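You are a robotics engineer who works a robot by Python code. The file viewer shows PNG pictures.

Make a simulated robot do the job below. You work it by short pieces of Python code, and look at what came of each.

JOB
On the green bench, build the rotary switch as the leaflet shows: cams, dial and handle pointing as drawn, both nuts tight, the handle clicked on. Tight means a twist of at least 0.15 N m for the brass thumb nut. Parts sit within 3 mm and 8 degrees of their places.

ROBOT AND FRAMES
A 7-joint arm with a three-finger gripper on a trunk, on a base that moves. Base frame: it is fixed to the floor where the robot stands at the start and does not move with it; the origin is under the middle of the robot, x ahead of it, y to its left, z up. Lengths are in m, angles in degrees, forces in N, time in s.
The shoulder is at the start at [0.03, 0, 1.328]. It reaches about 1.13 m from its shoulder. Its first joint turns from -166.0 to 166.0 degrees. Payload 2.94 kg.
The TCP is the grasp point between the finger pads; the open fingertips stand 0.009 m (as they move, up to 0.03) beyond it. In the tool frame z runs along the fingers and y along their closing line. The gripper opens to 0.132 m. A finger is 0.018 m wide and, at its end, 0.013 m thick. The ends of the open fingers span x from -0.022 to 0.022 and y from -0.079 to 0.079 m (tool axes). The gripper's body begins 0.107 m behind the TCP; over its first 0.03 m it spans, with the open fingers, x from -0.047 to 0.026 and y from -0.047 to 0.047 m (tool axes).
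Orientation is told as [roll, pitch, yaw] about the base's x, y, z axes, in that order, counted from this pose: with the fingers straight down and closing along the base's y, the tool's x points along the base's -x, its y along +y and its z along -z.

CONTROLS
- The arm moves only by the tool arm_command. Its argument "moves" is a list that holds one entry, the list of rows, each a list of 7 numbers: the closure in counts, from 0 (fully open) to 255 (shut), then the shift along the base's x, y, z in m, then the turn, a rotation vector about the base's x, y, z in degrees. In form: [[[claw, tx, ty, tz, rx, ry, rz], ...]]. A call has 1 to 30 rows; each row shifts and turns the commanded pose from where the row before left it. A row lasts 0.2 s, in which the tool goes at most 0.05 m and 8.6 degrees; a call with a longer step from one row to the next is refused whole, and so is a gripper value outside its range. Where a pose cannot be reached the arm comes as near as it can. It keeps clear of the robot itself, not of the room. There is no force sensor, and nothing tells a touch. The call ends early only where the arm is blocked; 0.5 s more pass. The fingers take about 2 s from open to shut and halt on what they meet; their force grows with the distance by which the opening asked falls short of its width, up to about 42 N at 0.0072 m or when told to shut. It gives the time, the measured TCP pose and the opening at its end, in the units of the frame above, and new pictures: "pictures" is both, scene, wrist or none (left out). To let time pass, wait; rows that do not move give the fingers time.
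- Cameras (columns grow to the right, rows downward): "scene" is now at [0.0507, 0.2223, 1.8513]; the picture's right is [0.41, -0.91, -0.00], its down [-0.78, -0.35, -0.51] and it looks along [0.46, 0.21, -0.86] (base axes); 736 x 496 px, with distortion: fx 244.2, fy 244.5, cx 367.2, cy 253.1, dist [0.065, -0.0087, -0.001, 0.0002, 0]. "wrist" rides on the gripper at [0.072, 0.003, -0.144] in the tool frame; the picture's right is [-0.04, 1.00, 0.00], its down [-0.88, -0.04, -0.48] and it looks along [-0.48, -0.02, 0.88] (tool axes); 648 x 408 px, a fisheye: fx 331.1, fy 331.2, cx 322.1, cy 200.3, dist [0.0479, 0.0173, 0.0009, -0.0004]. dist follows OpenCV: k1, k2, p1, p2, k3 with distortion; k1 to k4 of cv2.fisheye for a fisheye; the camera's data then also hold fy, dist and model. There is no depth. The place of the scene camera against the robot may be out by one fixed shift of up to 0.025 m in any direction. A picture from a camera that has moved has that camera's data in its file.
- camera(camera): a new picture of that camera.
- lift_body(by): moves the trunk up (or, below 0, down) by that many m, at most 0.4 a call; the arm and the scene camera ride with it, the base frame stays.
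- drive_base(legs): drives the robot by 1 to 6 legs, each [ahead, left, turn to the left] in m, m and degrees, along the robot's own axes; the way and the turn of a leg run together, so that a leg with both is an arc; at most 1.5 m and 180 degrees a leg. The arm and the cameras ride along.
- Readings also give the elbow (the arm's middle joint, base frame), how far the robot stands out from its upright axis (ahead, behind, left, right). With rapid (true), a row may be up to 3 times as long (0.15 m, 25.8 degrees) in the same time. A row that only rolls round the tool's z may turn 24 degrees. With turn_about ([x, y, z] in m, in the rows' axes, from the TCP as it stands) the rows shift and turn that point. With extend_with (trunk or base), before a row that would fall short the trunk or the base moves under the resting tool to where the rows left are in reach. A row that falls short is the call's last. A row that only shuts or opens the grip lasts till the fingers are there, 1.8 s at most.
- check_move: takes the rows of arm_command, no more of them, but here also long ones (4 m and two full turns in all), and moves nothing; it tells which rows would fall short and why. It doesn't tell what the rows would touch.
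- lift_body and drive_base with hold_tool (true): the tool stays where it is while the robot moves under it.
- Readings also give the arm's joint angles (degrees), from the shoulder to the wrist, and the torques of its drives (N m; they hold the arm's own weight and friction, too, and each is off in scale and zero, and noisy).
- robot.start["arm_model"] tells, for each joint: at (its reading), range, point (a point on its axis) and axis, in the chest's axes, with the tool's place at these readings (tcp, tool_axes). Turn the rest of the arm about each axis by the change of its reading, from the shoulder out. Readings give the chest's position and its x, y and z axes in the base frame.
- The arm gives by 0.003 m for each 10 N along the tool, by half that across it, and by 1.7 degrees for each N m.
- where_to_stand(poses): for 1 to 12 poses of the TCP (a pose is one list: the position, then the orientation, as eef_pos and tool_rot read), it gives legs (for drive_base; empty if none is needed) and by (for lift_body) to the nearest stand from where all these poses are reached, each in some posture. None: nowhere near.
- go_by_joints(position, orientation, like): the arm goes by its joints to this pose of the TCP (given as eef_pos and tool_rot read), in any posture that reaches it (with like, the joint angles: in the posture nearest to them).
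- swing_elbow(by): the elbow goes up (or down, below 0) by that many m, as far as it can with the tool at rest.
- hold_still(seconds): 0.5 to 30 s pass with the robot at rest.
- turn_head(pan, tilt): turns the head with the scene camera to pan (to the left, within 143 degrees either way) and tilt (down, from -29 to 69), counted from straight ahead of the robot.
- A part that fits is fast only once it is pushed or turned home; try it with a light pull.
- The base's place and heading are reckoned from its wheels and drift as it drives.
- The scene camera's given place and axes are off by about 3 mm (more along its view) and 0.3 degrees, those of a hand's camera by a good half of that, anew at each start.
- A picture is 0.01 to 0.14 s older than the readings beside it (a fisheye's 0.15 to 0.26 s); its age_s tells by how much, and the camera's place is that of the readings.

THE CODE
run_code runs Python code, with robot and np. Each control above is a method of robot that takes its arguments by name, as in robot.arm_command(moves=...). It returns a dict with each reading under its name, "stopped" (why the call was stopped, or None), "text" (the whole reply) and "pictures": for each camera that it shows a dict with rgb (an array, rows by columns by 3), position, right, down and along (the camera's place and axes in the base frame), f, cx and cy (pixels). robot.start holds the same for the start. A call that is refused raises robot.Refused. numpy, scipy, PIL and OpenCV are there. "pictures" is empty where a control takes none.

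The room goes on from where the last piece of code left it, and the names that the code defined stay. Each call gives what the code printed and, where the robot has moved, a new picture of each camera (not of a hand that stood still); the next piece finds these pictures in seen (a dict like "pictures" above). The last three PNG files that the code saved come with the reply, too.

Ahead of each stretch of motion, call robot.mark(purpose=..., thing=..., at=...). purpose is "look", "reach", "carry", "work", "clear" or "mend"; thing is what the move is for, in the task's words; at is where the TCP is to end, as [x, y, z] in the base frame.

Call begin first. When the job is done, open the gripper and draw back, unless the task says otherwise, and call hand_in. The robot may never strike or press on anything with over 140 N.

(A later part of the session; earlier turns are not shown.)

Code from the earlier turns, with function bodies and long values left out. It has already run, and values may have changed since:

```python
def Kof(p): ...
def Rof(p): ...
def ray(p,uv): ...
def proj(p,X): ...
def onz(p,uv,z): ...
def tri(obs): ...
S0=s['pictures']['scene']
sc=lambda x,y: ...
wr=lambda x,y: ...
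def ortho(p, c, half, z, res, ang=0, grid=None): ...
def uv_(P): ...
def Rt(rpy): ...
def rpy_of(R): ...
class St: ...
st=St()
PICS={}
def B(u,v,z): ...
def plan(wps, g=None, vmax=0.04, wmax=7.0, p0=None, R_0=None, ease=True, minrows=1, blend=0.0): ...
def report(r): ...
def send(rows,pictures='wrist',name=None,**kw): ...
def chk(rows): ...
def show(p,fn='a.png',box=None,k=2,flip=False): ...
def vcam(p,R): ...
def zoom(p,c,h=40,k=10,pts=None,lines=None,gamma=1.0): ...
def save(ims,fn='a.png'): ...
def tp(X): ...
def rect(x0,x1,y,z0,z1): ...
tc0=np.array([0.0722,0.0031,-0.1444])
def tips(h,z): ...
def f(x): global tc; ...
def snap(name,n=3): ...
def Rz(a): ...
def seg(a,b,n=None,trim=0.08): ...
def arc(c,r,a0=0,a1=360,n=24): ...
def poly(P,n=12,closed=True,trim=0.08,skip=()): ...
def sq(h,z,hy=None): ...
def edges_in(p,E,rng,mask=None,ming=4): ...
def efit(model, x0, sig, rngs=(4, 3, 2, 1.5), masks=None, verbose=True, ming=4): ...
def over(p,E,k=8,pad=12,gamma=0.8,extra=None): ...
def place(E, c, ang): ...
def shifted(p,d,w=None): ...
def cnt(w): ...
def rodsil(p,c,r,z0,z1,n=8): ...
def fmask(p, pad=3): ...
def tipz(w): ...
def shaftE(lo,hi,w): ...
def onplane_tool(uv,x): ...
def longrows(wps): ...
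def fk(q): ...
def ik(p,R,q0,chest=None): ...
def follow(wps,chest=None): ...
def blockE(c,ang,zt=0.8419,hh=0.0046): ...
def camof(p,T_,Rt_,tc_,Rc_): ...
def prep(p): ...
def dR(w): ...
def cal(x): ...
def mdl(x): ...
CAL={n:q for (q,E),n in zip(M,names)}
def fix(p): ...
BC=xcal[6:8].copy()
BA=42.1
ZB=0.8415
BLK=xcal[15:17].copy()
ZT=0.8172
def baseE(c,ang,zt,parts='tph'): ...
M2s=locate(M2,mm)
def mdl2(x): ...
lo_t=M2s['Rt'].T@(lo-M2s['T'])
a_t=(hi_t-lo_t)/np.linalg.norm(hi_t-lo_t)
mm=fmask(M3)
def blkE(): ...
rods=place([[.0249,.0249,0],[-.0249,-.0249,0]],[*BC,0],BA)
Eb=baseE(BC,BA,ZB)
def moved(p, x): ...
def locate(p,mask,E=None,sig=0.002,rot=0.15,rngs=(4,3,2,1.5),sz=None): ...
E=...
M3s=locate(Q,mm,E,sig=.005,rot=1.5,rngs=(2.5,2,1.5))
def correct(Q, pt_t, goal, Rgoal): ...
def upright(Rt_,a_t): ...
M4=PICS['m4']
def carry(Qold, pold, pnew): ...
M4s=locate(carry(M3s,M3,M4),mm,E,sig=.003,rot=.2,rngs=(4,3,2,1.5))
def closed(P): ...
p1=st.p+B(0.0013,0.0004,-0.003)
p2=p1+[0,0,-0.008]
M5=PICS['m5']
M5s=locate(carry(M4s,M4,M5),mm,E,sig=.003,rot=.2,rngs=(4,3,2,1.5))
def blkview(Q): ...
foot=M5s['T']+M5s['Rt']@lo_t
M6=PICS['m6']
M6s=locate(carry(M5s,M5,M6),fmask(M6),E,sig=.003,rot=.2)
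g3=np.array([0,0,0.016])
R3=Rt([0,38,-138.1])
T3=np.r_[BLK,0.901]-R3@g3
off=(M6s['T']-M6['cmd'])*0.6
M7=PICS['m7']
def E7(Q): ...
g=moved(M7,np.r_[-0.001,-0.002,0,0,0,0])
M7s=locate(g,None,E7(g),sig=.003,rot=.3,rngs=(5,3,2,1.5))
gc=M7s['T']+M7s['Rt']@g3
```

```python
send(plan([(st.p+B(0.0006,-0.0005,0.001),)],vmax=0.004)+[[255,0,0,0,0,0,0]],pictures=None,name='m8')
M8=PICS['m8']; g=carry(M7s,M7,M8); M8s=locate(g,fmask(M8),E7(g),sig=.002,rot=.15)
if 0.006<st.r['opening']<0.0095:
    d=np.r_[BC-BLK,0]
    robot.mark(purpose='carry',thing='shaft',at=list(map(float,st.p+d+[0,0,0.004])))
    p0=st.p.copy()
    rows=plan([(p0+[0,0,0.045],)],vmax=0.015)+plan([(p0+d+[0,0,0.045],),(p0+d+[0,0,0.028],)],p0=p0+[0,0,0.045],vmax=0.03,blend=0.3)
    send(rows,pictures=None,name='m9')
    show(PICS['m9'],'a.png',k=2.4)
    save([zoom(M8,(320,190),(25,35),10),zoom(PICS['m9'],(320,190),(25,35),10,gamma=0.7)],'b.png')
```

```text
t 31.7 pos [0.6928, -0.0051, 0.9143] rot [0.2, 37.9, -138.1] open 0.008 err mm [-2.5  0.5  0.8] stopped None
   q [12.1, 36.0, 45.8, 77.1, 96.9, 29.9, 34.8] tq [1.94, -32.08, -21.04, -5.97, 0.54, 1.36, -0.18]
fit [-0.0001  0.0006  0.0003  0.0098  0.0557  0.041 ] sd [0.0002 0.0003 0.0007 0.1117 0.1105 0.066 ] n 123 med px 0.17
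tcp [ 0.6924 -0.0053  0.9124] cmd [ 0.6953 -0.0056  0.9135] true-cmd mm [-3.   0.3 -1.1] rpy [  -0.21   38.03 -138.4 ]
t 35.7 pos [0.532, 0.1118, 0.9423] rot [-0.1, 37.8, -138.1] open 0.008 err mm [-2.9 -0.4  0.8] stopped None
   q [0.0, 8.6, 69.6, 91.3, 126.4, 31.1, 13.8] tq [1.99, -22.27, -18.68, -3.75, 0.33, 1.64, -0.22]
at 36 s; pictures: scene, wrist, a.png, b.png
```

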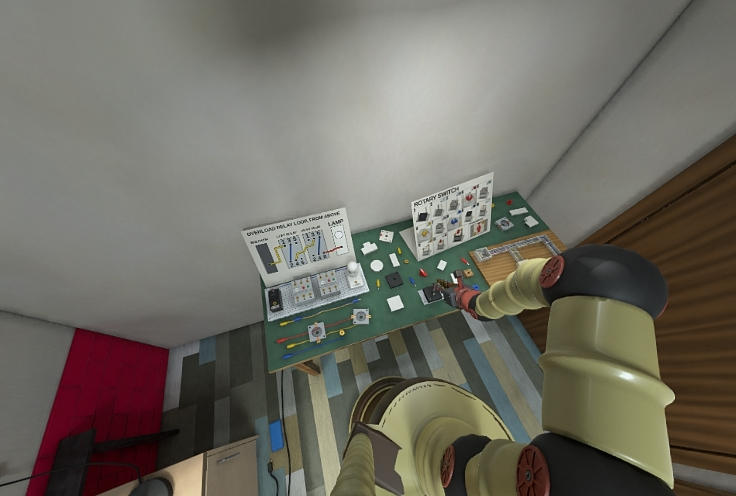

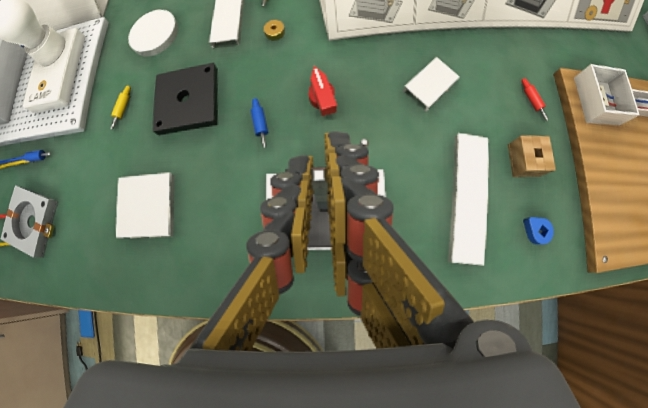

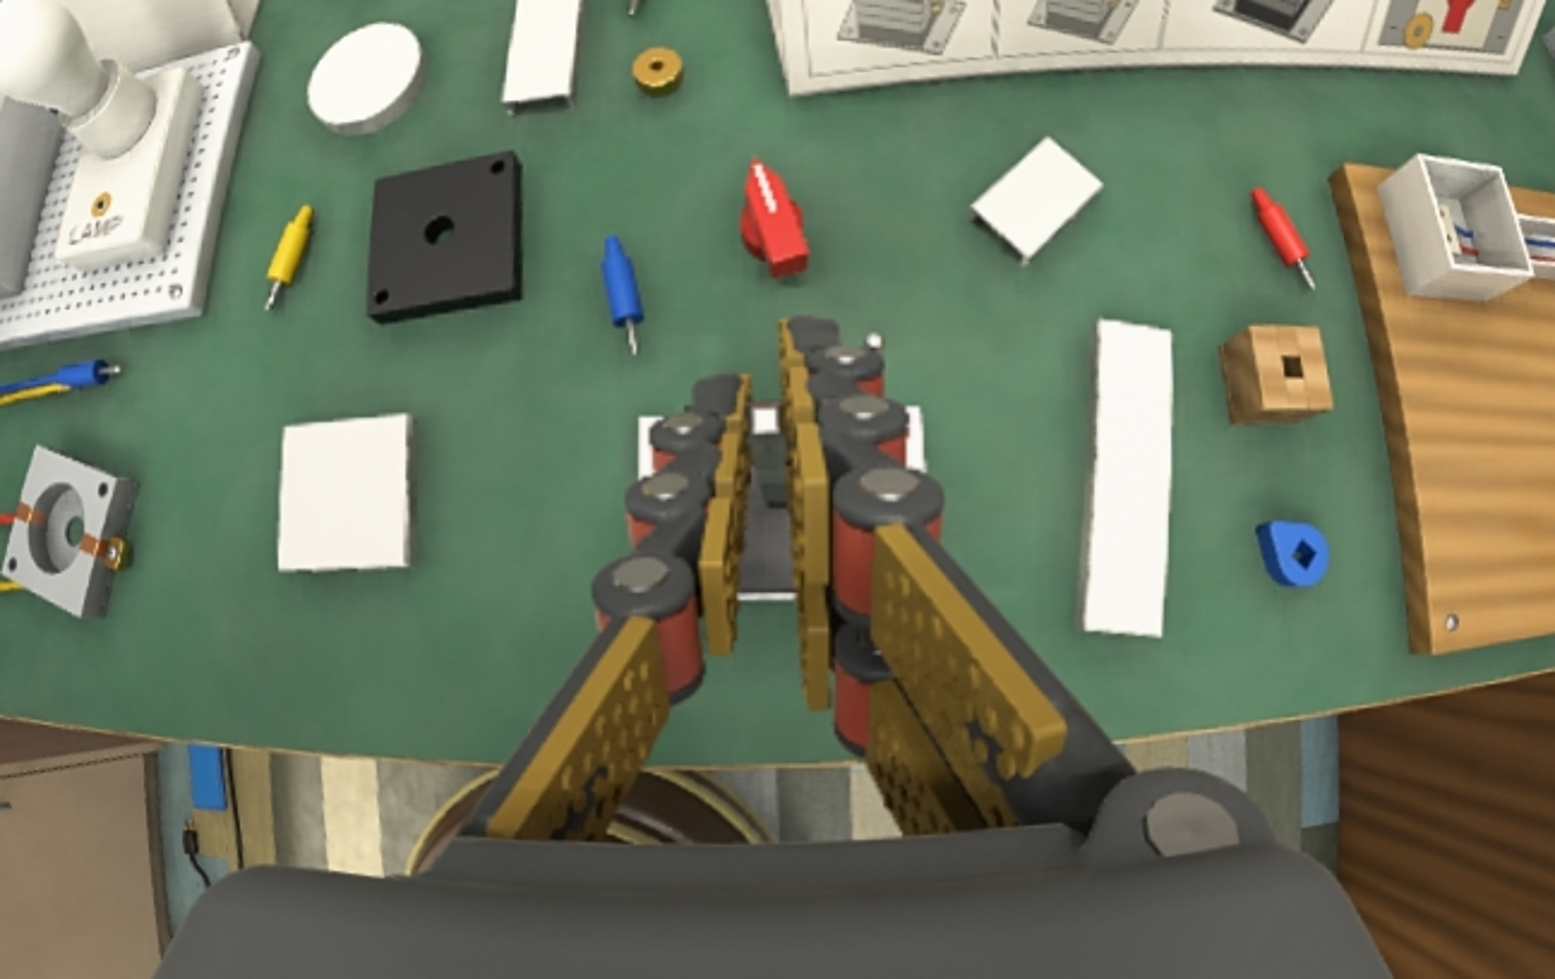

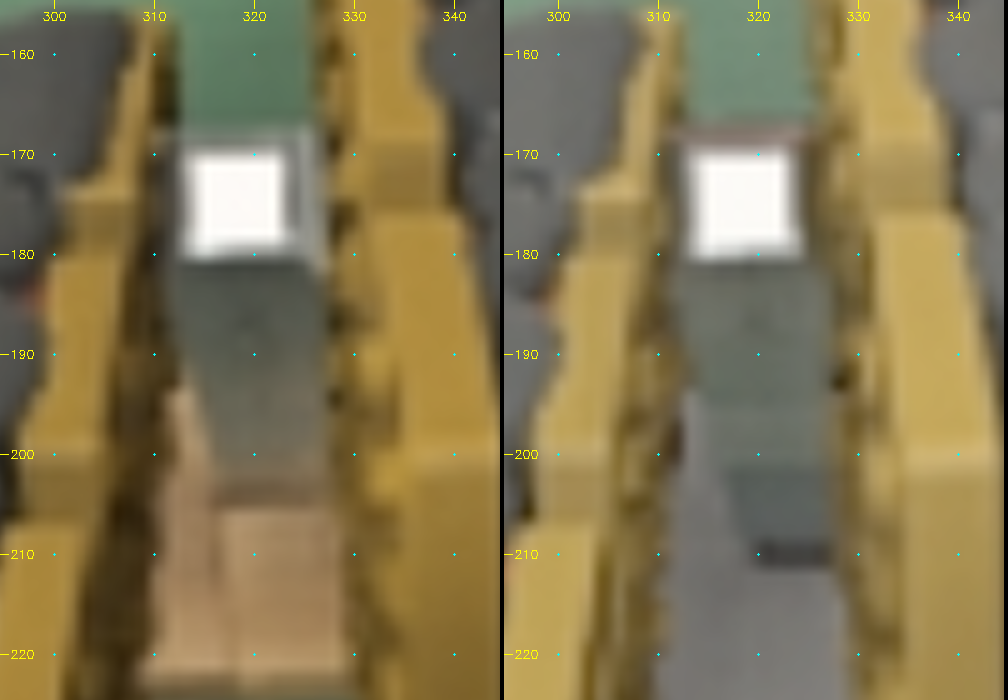

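```python
M9=PICS['m9']
top=onz(M8s,[(318.3,174.9)],0.916)[0]; foot=np.r_[BLK,0.8215]
print('top offset',uv_(top)-uv_(BLK))
lo_t=M8s['Rt'].T@(foot-M8s['T']); hi_t=M8s['Rt'].T@(top-M8s['T']); a_t=(hi_t-lo_t)/np.linalg.norm(hi_t-lo_t); print(lo_t,hi_t)
zp=ZB-0.0214
def E9():
    e=[seg([-.0516,.0339,zp],[-.044,.0339,zp],4),seg([.0516,.0339,zp],[.046,.0339,zp],4),seg([-.0516,.0339,zp],[-.0516,.012,zp],8),seg([.0516,.0339,zp],[.0516,.012,zp],8),seg([-.009,-.0339,zp],[.005,-.0339,zp],6),seg([-.009,-.0317,ZB],[.004,-.0317,ZB],6),seg([-.003,-.0044,ZB],[.002,-.0044,ZB],4)]
    return np.concatenate([place(np.concatenate(e),[*BC,0],BA),place(np.concatenate([poly(sq(.0165,.8424),8),poly(sq(.0043,.8424),3,trim=.25)]),[*BLK,0],41.9)])
g=carry(M8s,M8,M9); M9s=locate(g,None,E9(),sig=.002,rot=.2,rngs=(3,2,1.5))
def shaftlines(Q):
    L=[]
    c=lambda s_,w:[Q['T']+Q['Rt']@(lo_t+a_t*s_+sx*w*np.cross([0,1,0],a_t)+sy*w*np.array([0,1,0])) for sx,sy in((1,1),(1,-1),(-1,-1),(-1,1),(1,1))]
    return [proj(Q,c(0.0025,.004)),proj(Q,c(0,.0029))]
def holeview(Q): return zoom(Q,(320,205),(20,25),14,gamma=0.6,lines=[proj(Q,place(closed(sq(.0044,ZB)),[*BC,0],BA))]+shaftlines(Q))
save([over(M9s,E9()[:40],5,extra=[[*rods[0][:2],0.9166]]),holeview(M9s)],'a.png')
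foot=M9s['T']+M9s['Rt']@lo_t; print(foot,uv_(foot)-uv_(BC),M9s['Rt']@a_t)
```

```text
top offset [-0.001  -0.0015]
[-0.0484  0.0012  0.0775] [ 0.0086 -0.      0.0021]
fit [ 0.0009  0.0019  0.0013 -0.1281 -0.0419  0.069 ] sd [0.0003 0.0004 0.0004 0.1567 0.1599 0.0489] n 84 med px 0.13
tcp [0.5326 0.1133 0.9414] cmd [0.5349 0.1122 0.9415] true-cmd mm [-2.4  1.1 -0.1] rpy [  -0.35   38.   -138.14]
[0.5402 0.1191 0.8505] [-0.0005  0.0009] [-0.0173 -0.0042  0.9998]
at 36 s; pictures: a.png
```

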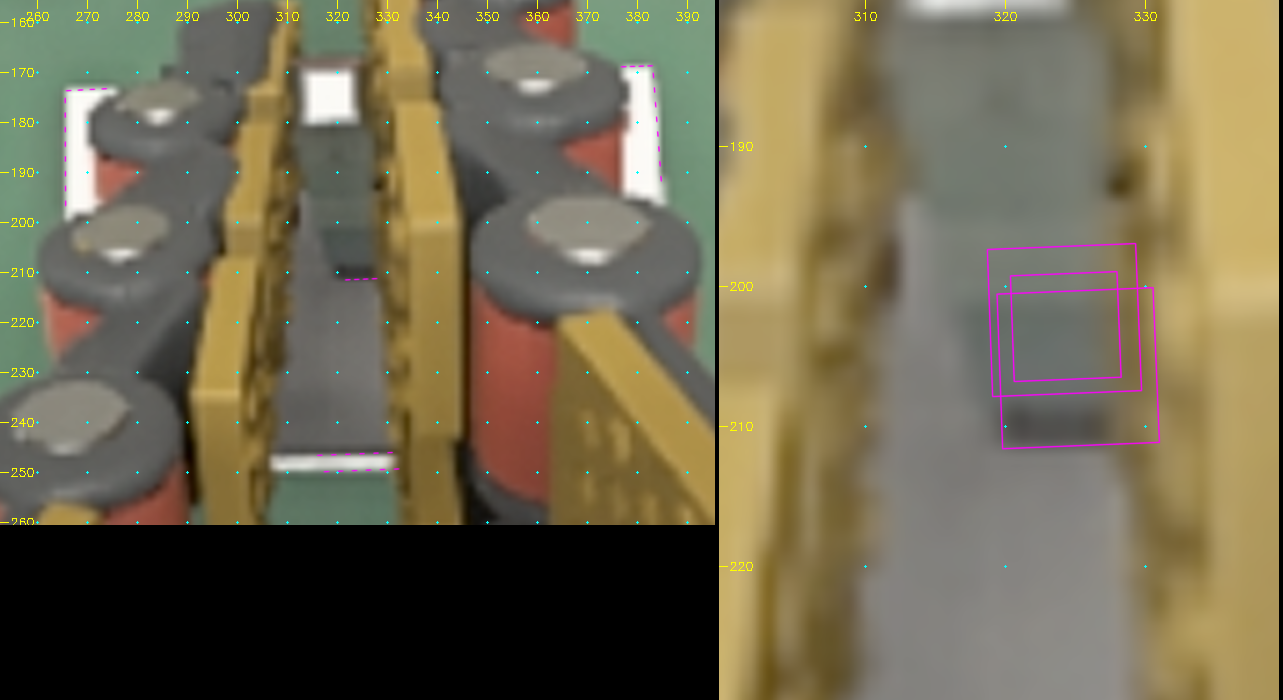

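```python
lo_t=lo_t+M9s['Rt'].T@B(-0.0007,-0.0008,0); a_t=(hi_t-lo_t)/np.linalg.norm(hi_t-lo_t)
p1=st.p+B(0.0011,-0.0001,-0.005); p2=p1+[0,0,-0.010]
send(plan([(p1,),(p2,)],vmax=0.0035),pictures=None,name='m10')
M10=PICS['m10']; M10s=locate(carry(M9s,M9,M10),None,E9(),sig=.002,rot=.15,rngs=(3,2,1.5))
save([over(M10s,E9()[:40],5,extra=[[*rods[0][:2],0.9166]]),holeview(M10s)],'a.png')
foot=M10s['T']+M10s['Rt']@lo_t; print(foot,uv_(foot)-uv_(BC),M10s['Rt']@a_t)
```

```text
t 37.0 pos [0.535, 0.1111, 0.9334] rot [-0.2, 38.3, -138.0] open 0.008 err mm [-0.6 -0.2  6.9] stopped None
   q [0.3, 10.1, 70.2, 89.7, 126.7, 31.7, 13.2] tq [2.7, -14.27, -12.8, -1.31, 0.22, -0.84, -0.28]
fit [-0.0003 -0.0014 -0.0001 -0.107  -0.0305 -0.1735] sd [0.0003 0.0003 0.0003 0.1278 0.1285 0.0457] n 84 med px 0.16
tcp [0.5344 0.1106 0.9331] cmd [0.5356 0.1113 0.9265] true-cmd mm [-1.2 -0.8  6.6] rpy [  -0.3    38.33 -138.14]
[0.5414 0.1167 0.8423] [0.0022 0.0002] [-0.0108 -0.0075  0.9999]
at 37 s; pictures: scene, wrist, a.png
```

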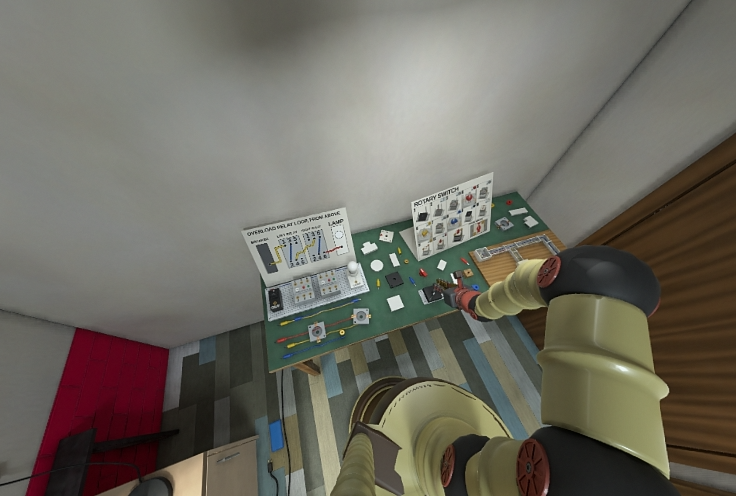

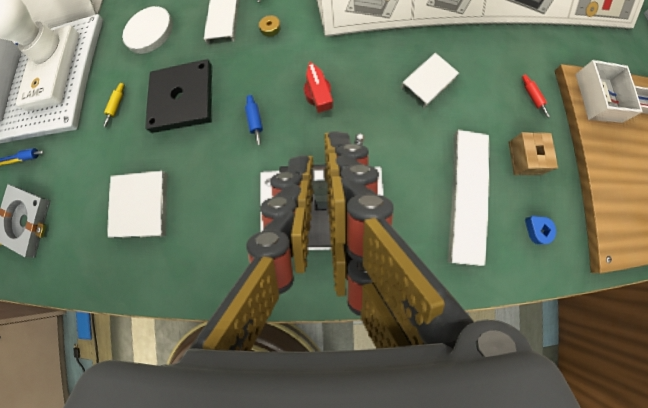

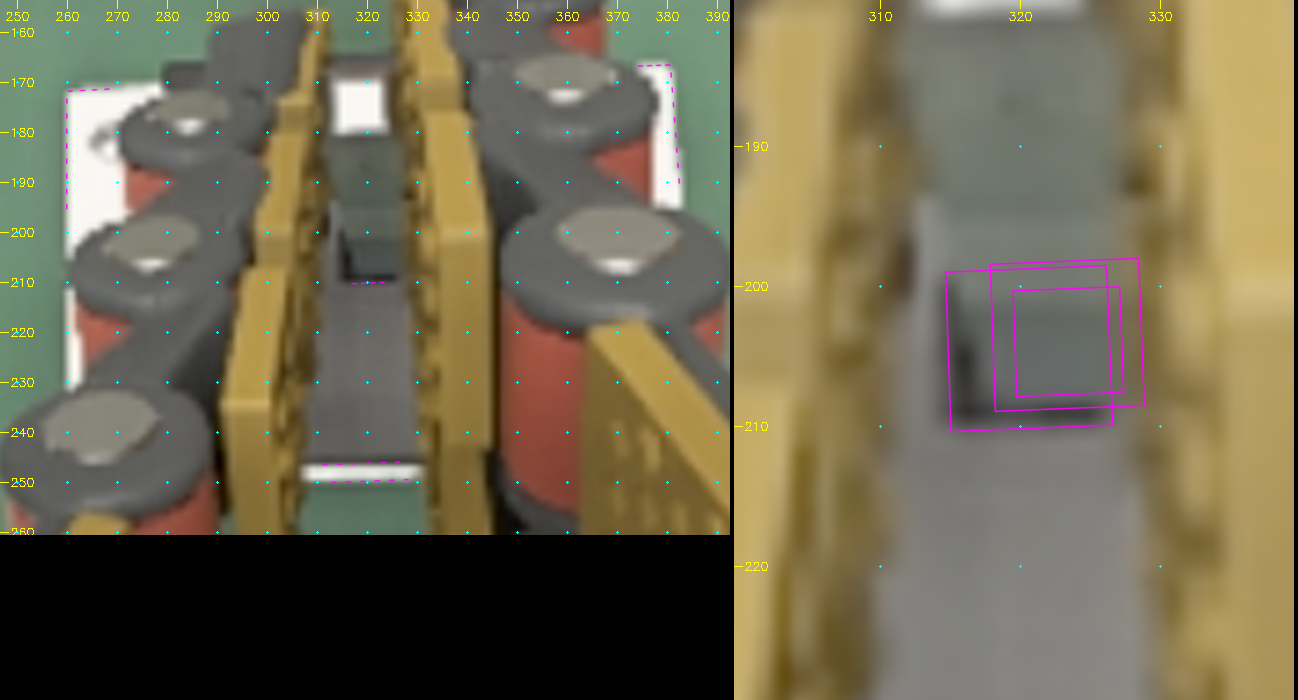

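```python
p1=st.p+B(0,0,0.006); p2=p1+B(-0.002,0,0.001)
send(plan([(p1,),(p2,)],vmax=0.003),pictures=None,name='m11')
M11=PICS['m11']; M11s=locate(carry(M10s,M10,M11),None,E9(),sig=.002,rot=.15,rngs=(3,2,1.5))
save([over(M11s,E9()[:40],5,extra=[[*rods[0][:2],0.9166]]),holeview(M11s)],'a.png')
foot=M11s['T']+M11s['Rt']@lo_t; print(foot,uv_(foot)-uv_(BC),M11s['Rt']@a_t)
```

```text
t 38.3 pos [0.5333, 0.1128, 0.9338] rot [-0.1, 38.0, -138.0] open 0.008 err mm [-1.  -0.   0.3] stopped None
   q [-0.1, 9.4, 70.4, 90.2, 127.2, 31.3, 13.0] tq [1.82, -21.69, -18.94, -3.4, 0.21, 1.59, -0.19]
fit [-0.001  -0.     -0.0012 -0.0647  0.049   0.0583] sd [0.0003 0.0003 0.0003 0.1278 0.1281 0.0463] n 84 med px 0.16
tcp [0.5324 0.1124 0.9322] cmd [0.5343 0.1128 0.9335] true-cmd mm [-1.8 -0.5 -1.3] rpy [  -0.21   37.96 -138.14]
[0.5391 0.1179 0.8413] [-0.0003 -0.0007] [-0.0067 -0.0021  1.    ]
at 38 s; pictures: scene, wrist, a.png
```

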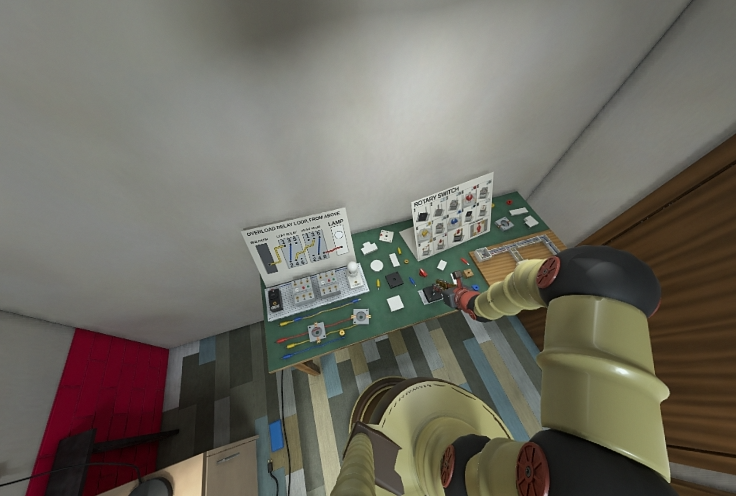

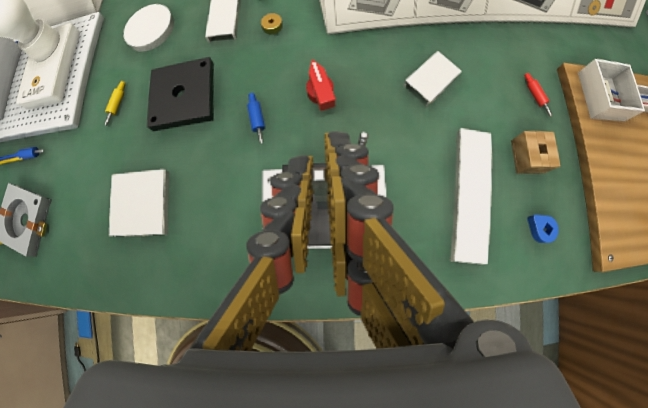

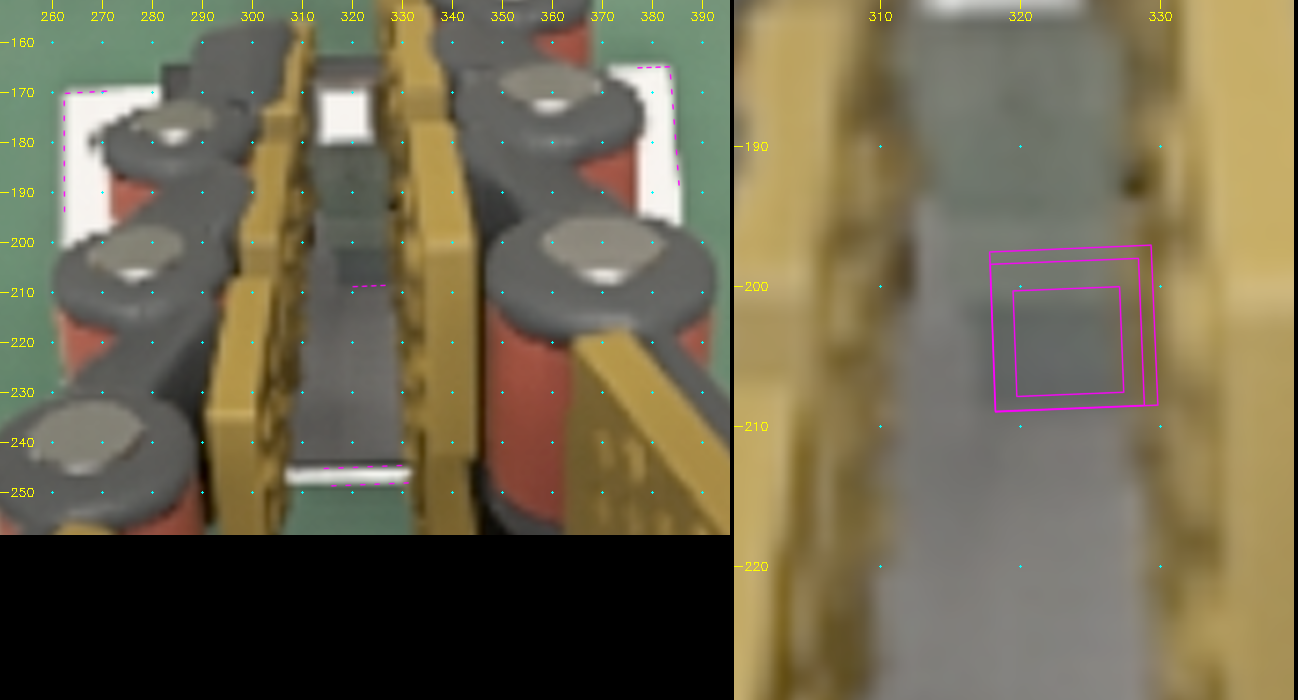

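```python
send(plan([(st.p+B(0,0.0002,-0.007),)],vmax=0.003),pictures=None,name='m12')
M12=PICS['m12']; M12s=locate(carry(M11s,M11,M12),None,E9(),sig=.002,rot=.15,rngs=(3,2,1.5))
foot=M12s['T']+M12s['Rt']@lo_t; print(foot,uv_(foot)-uv_(BC),M12s['Rt']@a_t)
Q=M12s
if foot[2]<0.838:
    send(plan([(st.p+[0,0,0.8255-foot[2]],)],vmax=0.004),pictures=None,name='m13')
    M13=PICS['m13']; Q=locate(carry(M12s,M12,M13),None,E9(),sig=.002,rot=.15,rngs=(3,2,1.5))
    foot=Q['T']+Q['Rt']@lo_t; print(foot,uv_(foot)-uv_(BC),Q['Rt']@a_t)
save([over(Q,E9()[:40],5,extra=[[*rods[0][:2],0.9166]]),holeview(Q)],'a.png')
```

```text
t 39.2 pos [0.5337, 0.1119, 0.9264] rot [0.0, 38.1, -137.9] open 0.008 err mm [-0.7 -1.1 -0.1] stopped None
   q [0.0, 9.9, 71.4, 89.2, 128.1, 32.0, 11.9] tq [2.1, -20.53, -17.48, -2.38, 0.03, 1.05, -0.16]
fit [ 0.0004  0.0007  0.0046 -0.0463 -0.002  -0.031 ] sd [0.0003 0.0003 0.0003 0.1249 0.129  0.046 ] n 84 med px 0.15
tcp [0.533  0.1127 0.9297] cmd [0.5344 0.113  0.9265] true-cmd mm [-1.4 -0.2  3.2] rpy [  -0.07   38.11 -138.07]
[0.5399 0.1183 0.8389] [-0.      0.0002] [-0.01   -0.0025  0.9999]
at 39 s; pictures: scene, wrist, a.png
```

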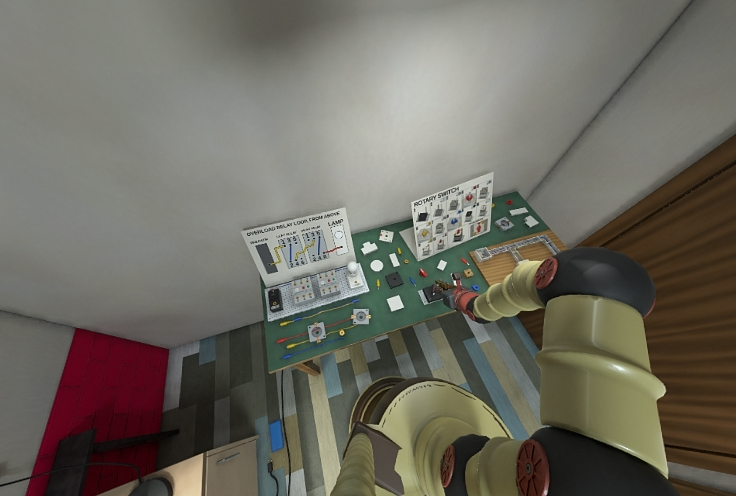

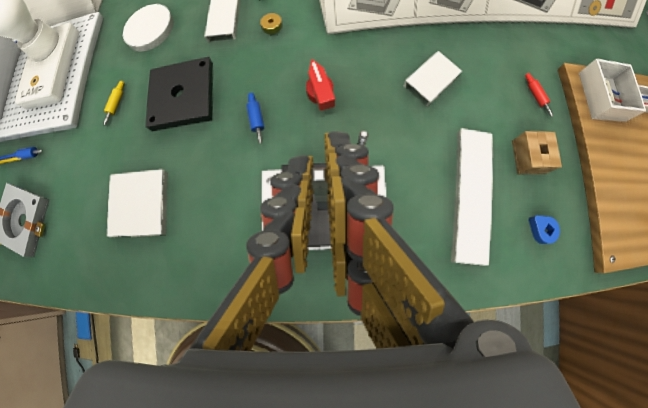

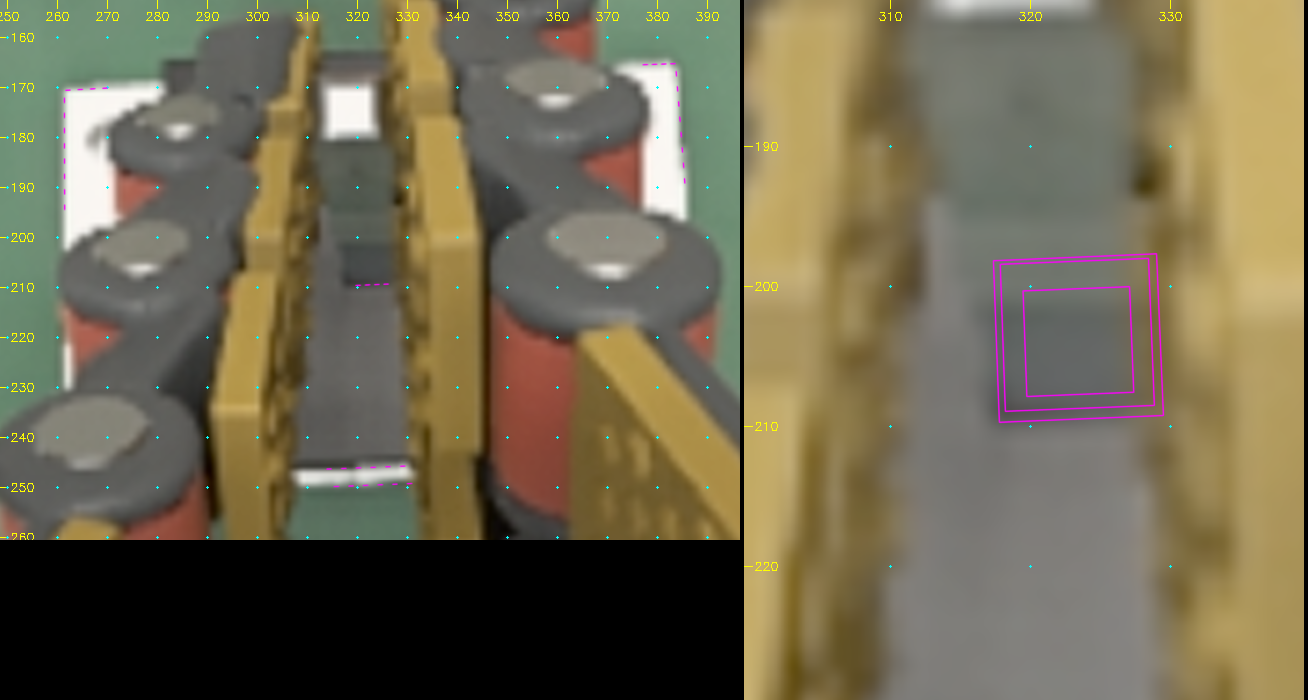

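```python
for n,q in [('m9',[0.0, 8.6, 69.6, 91.3, 126.4, 31.1, 13.8]),('m10',[0.3,10.1,70.2,89.7,126.7,31.7,13.2]),('m11',[-0.1, 9.4, 70.4, 90.2, 127.2, 31.3, 13.0]),('m12',[0.0, 9.9, 71.4, 89.2, 128.1, 32.0, 11.9])]:
    p=PICS[n]; print(n,fk(np.array(q))[0],p['tcp'],p['raw'][0]-p['R']@tc0,p['age_s'])
print(st.r['text'])
p=snap('m12b'); Q=locate(carry(M12s,M12,p),None,E9(),sig=.004,rot=.15,rngs=(5,3,2,1.5)); print(p['raw'][0]-p['R']@tc0)
save([over(Q,E9()[40:],8),over(M11s,E9()[40:],8)],'a.png')
```

```text
m9 [ 0.5258  0.112  -0.3797] [0.532  0.1118 0.9423] [0.533  0.1126 0.9422] 0.252
m10 [ 0.5286  0.1108 -0.3893] [0.535  0.1111 0.9334] [0.5344 0.1107 0.9347] 0.225
m11 [ 0.5254  0.1123 -0.3878] [0.5333 0.1128 0.9338] [0.5341 0.1126 0.935 ] 0.231
m12 [ 0.5252  0.1123 -0.3938] [0.5337 0.1119 0.9264] [0.5339 0.1127 0.9282] 0.236
clock: 39.2
eef_pos: [0.5337, 0.1119, 0.9264]
tool_rot: [0.0, 38.1, -137.9]
opening: 0.008
joint angles: [0.0, 9.9, 71.4, 89.2, 128.1, 32.0, 11.9]
joint torques: [2.1, -20.53, -17.48, -2.38, 0.03, 1.05, -0.16]
elbow: [0.2958, -0.0016, 1.5428]
joints allow a turn about the tool's z of: [170.0, -200.0]
trunk travel left (down, up): [-0.392, 0.148]
robot x, y, heading: [0.0015, 0.0014, 0.1]
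stands out: [0.569, 0.27, 0.305, 0.27]
chest position: [0.0057, 0.0019, 1.3281]
chest axes: [[1.0, 0.0, -0.0045], [0.0, 1.0, -0.0012], [0.0045, 0.0012, 1.0]]
head pan, tilt: [24.4, 59.2]
fit [ 0.0001  0.0001  0.0001 -0.0326  0.0466 -0.0058] sd [0.0003 0.0003 0.0003 0.1258 0.1303 0.046 ] n 84 med px 0.15
tcp [0.5331 0.1128 0.9298] cmd [0.5344 0.113  0.9265] true-cmd mm [-1.3 -0.2  3.3] rpy [  -0.08   38.05 -138.08]
[0.5339 0.1127 0.9282]
at 39 s; pictures: a.png
```

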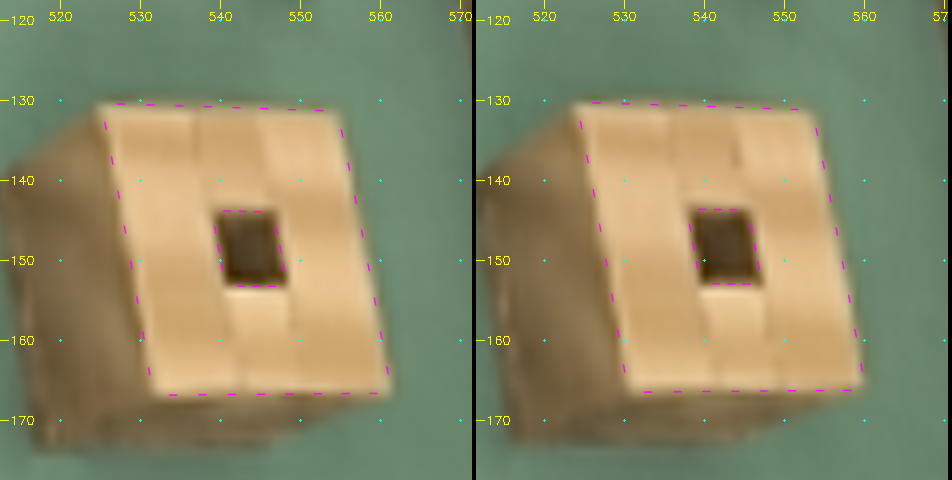

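```python
send(plan([(st.p+[0,0,-0.006],)],vmax=0.003),pictures=None,name='m13')
M13=PICS['m13']; Q=locate(carry(M12s,M12,M13),None,E9(),sig=.003,rot=.15,rngs=(5,3,2,1.5))
foot=Q['T']+Q['Rt']@lo_t; print(foot,uv_(foot)-uv_(BC),Q['Rt']@a_t); M13s=Q
save([over(Q,E9()[:40],5,extra=[[*rods[0][:2],0.9166]]),holeview(Q)],'a.png')
```

```text
t 40.8 pos [0.5338, 0.1129, 0.9214] rot [0.2, 38.0, -137.8] open 0.008 err mm [-0.6 -0.1  0.9] stopped None
   q [-0.2, 10.5, 71.9, 88.3, 128.9, 31.8, 11.2] tq [0.31, -22.05, -17.64, -2.23, -0.26, 1.92, -0.03]
fit [ 0.0008 -0.0001 -0.0045 -0.0257  0.0513  0.0076] sd [0.0002 0.0003 0.0003 0.1259 0.1307 0.0469] n 84 med px 0.17
tcp [0.5331 0.113  0.9199] cmd [0.5344 0.113  0.9205] true-cmd mm [-1.3  0.  -0.6] rpy [   0.18   37.9  -137.94]
[0.54   0.1182 0.829 ] [0.0001 0.0001] [-0.0095  0.0025  1.    ]
at 41 s; pictures: scene, wrist, a.png
```

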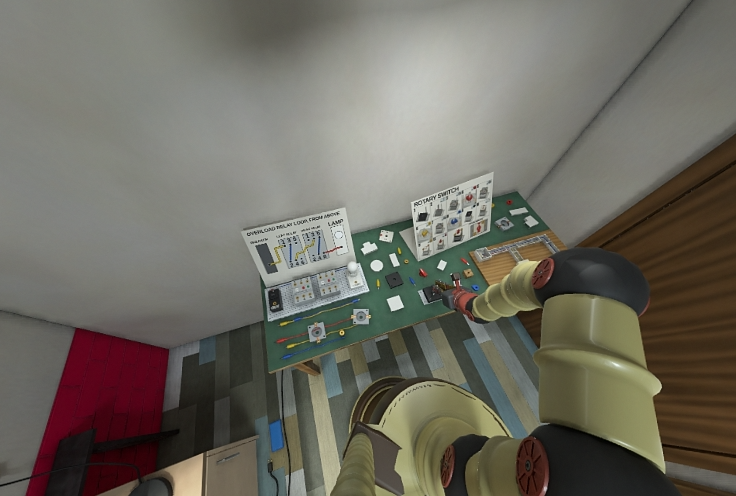

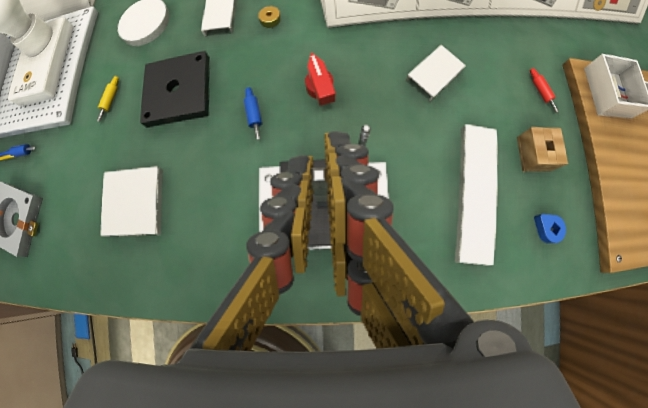

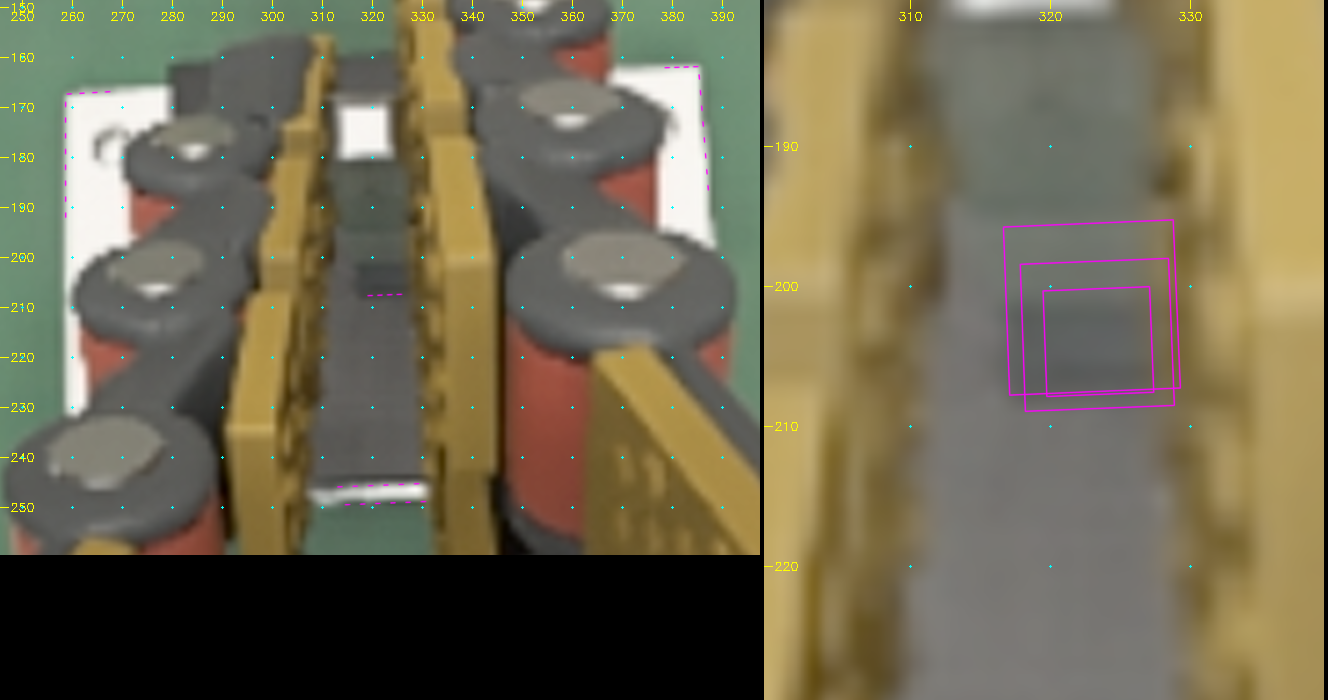

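```python
robot.mark(purpose='work',thing='shaft',at=list(map(float,st.p+[0,0,-0.008])))
send(plan([(st.p+[0,0,-0.011],)],vmax=0.003),pictures=None,name='m14')
M14=PICS['m14']; Q=locate(carry(M13s,M13,M14),None,E9(),sig=.003,rot=.15,rngs=(5,3,2,1.5))
foot=Q['T']+Q['Rt']@lo_t; print(foot,uv_(foot)-uv_(BC),Q['Rt']@a_t); M14s=Q
save([over(Q,E9()[:40],5,extra=[[*rods[0][:2],0.9166],[*rods[1][:2],0.9166]]),holeview(Q)],'a.png')
```

```text
t 42.1 pos [0.5322, 0.1129, 0.9166] rot [-0.1, 38.2, -137.9] open 0.008 err mm [-2.2 -0.1  7.1] stopped None
   q [0.1, 11.8, 72.1, 87.2, 128.6, 32.4, 11.2] tq [2.3, -15.15, -13.1, -0.78, 0.09, -0.57, -0.22]
fit [ 0.0006 -0.0001  0.0009 -0.0832 -0.051  -0.0472] sd [0.0002 0.0003 0.0003 0.1242 0.1291 0.048 ] n 84 med px 0.16
tcp [0.533  0.1126 0.9148] cmd [0.5344 0.113  0.9095] true-cmd mm [-1.5 -0.4  5.4] rpy [  -0.01   38.12 -138.01]
[0.5399 0.1182 0.824 ] [0.0001 0.0001] [-0.0107 -0.002   0.9999]
at 42 s; pictures: scene, wrist, a.png
```

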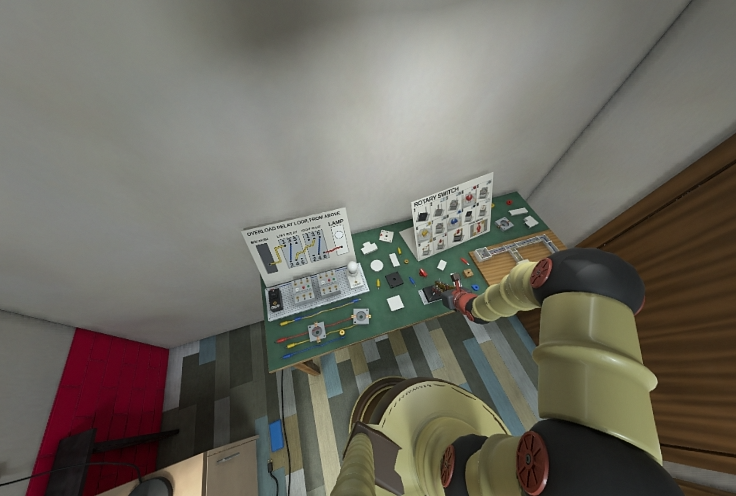

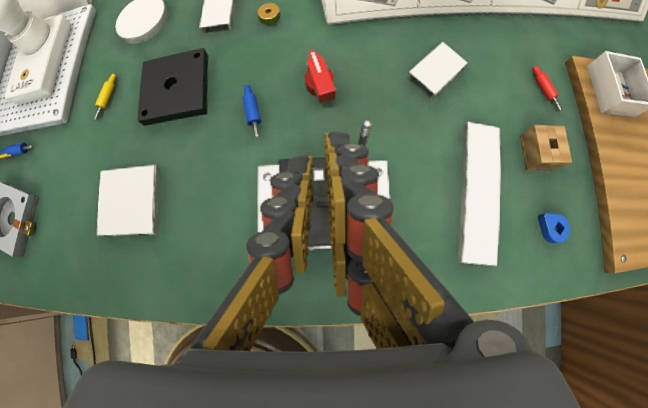

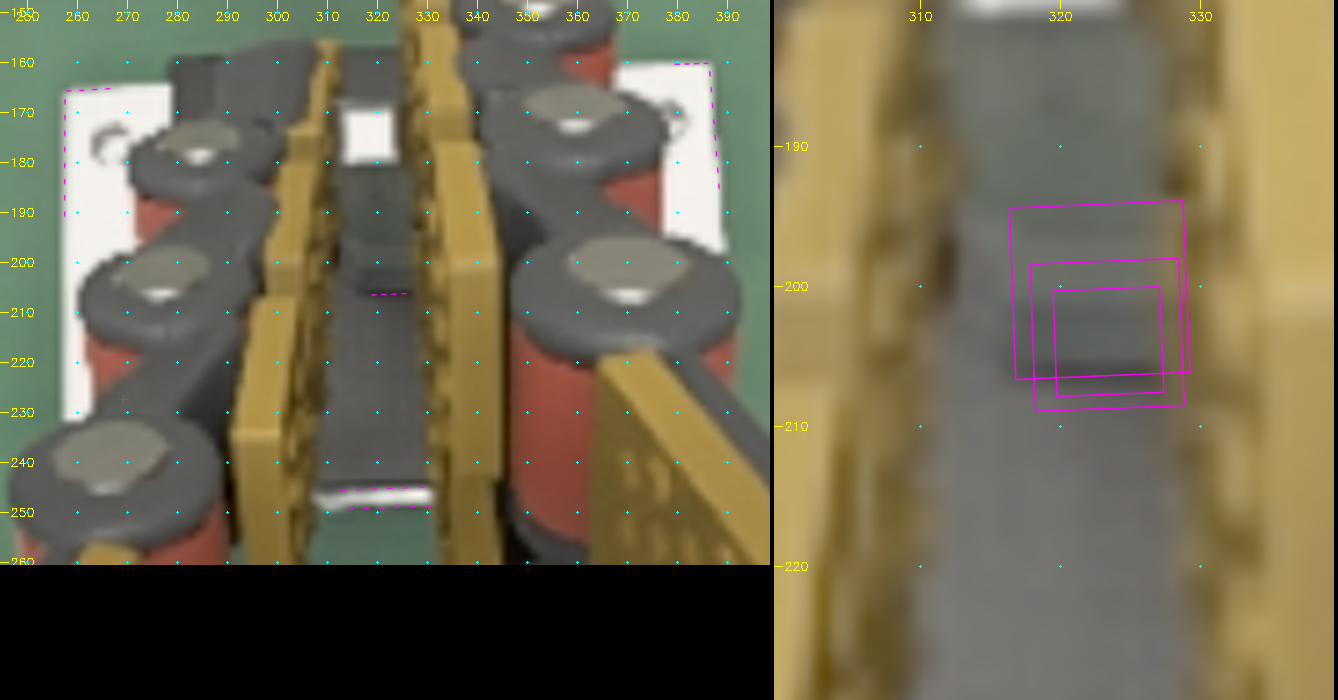

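```python
CAL.update(m2=M2s,m3=M3s,m7=M7s,m9=M9s,m14=M14s)
save([zoom(CAL['s4'],(620,120),(28,45),9),zoom(M9s,(30,222),(30,42),9),zoom(PICS['leaf'],(62,80),(42,32),7)],'a.png')
save([zoom(S0,(340,325),(40,25),14)],'b.png')
```

```text
at 42 s; pictures: a.png, b.png
```

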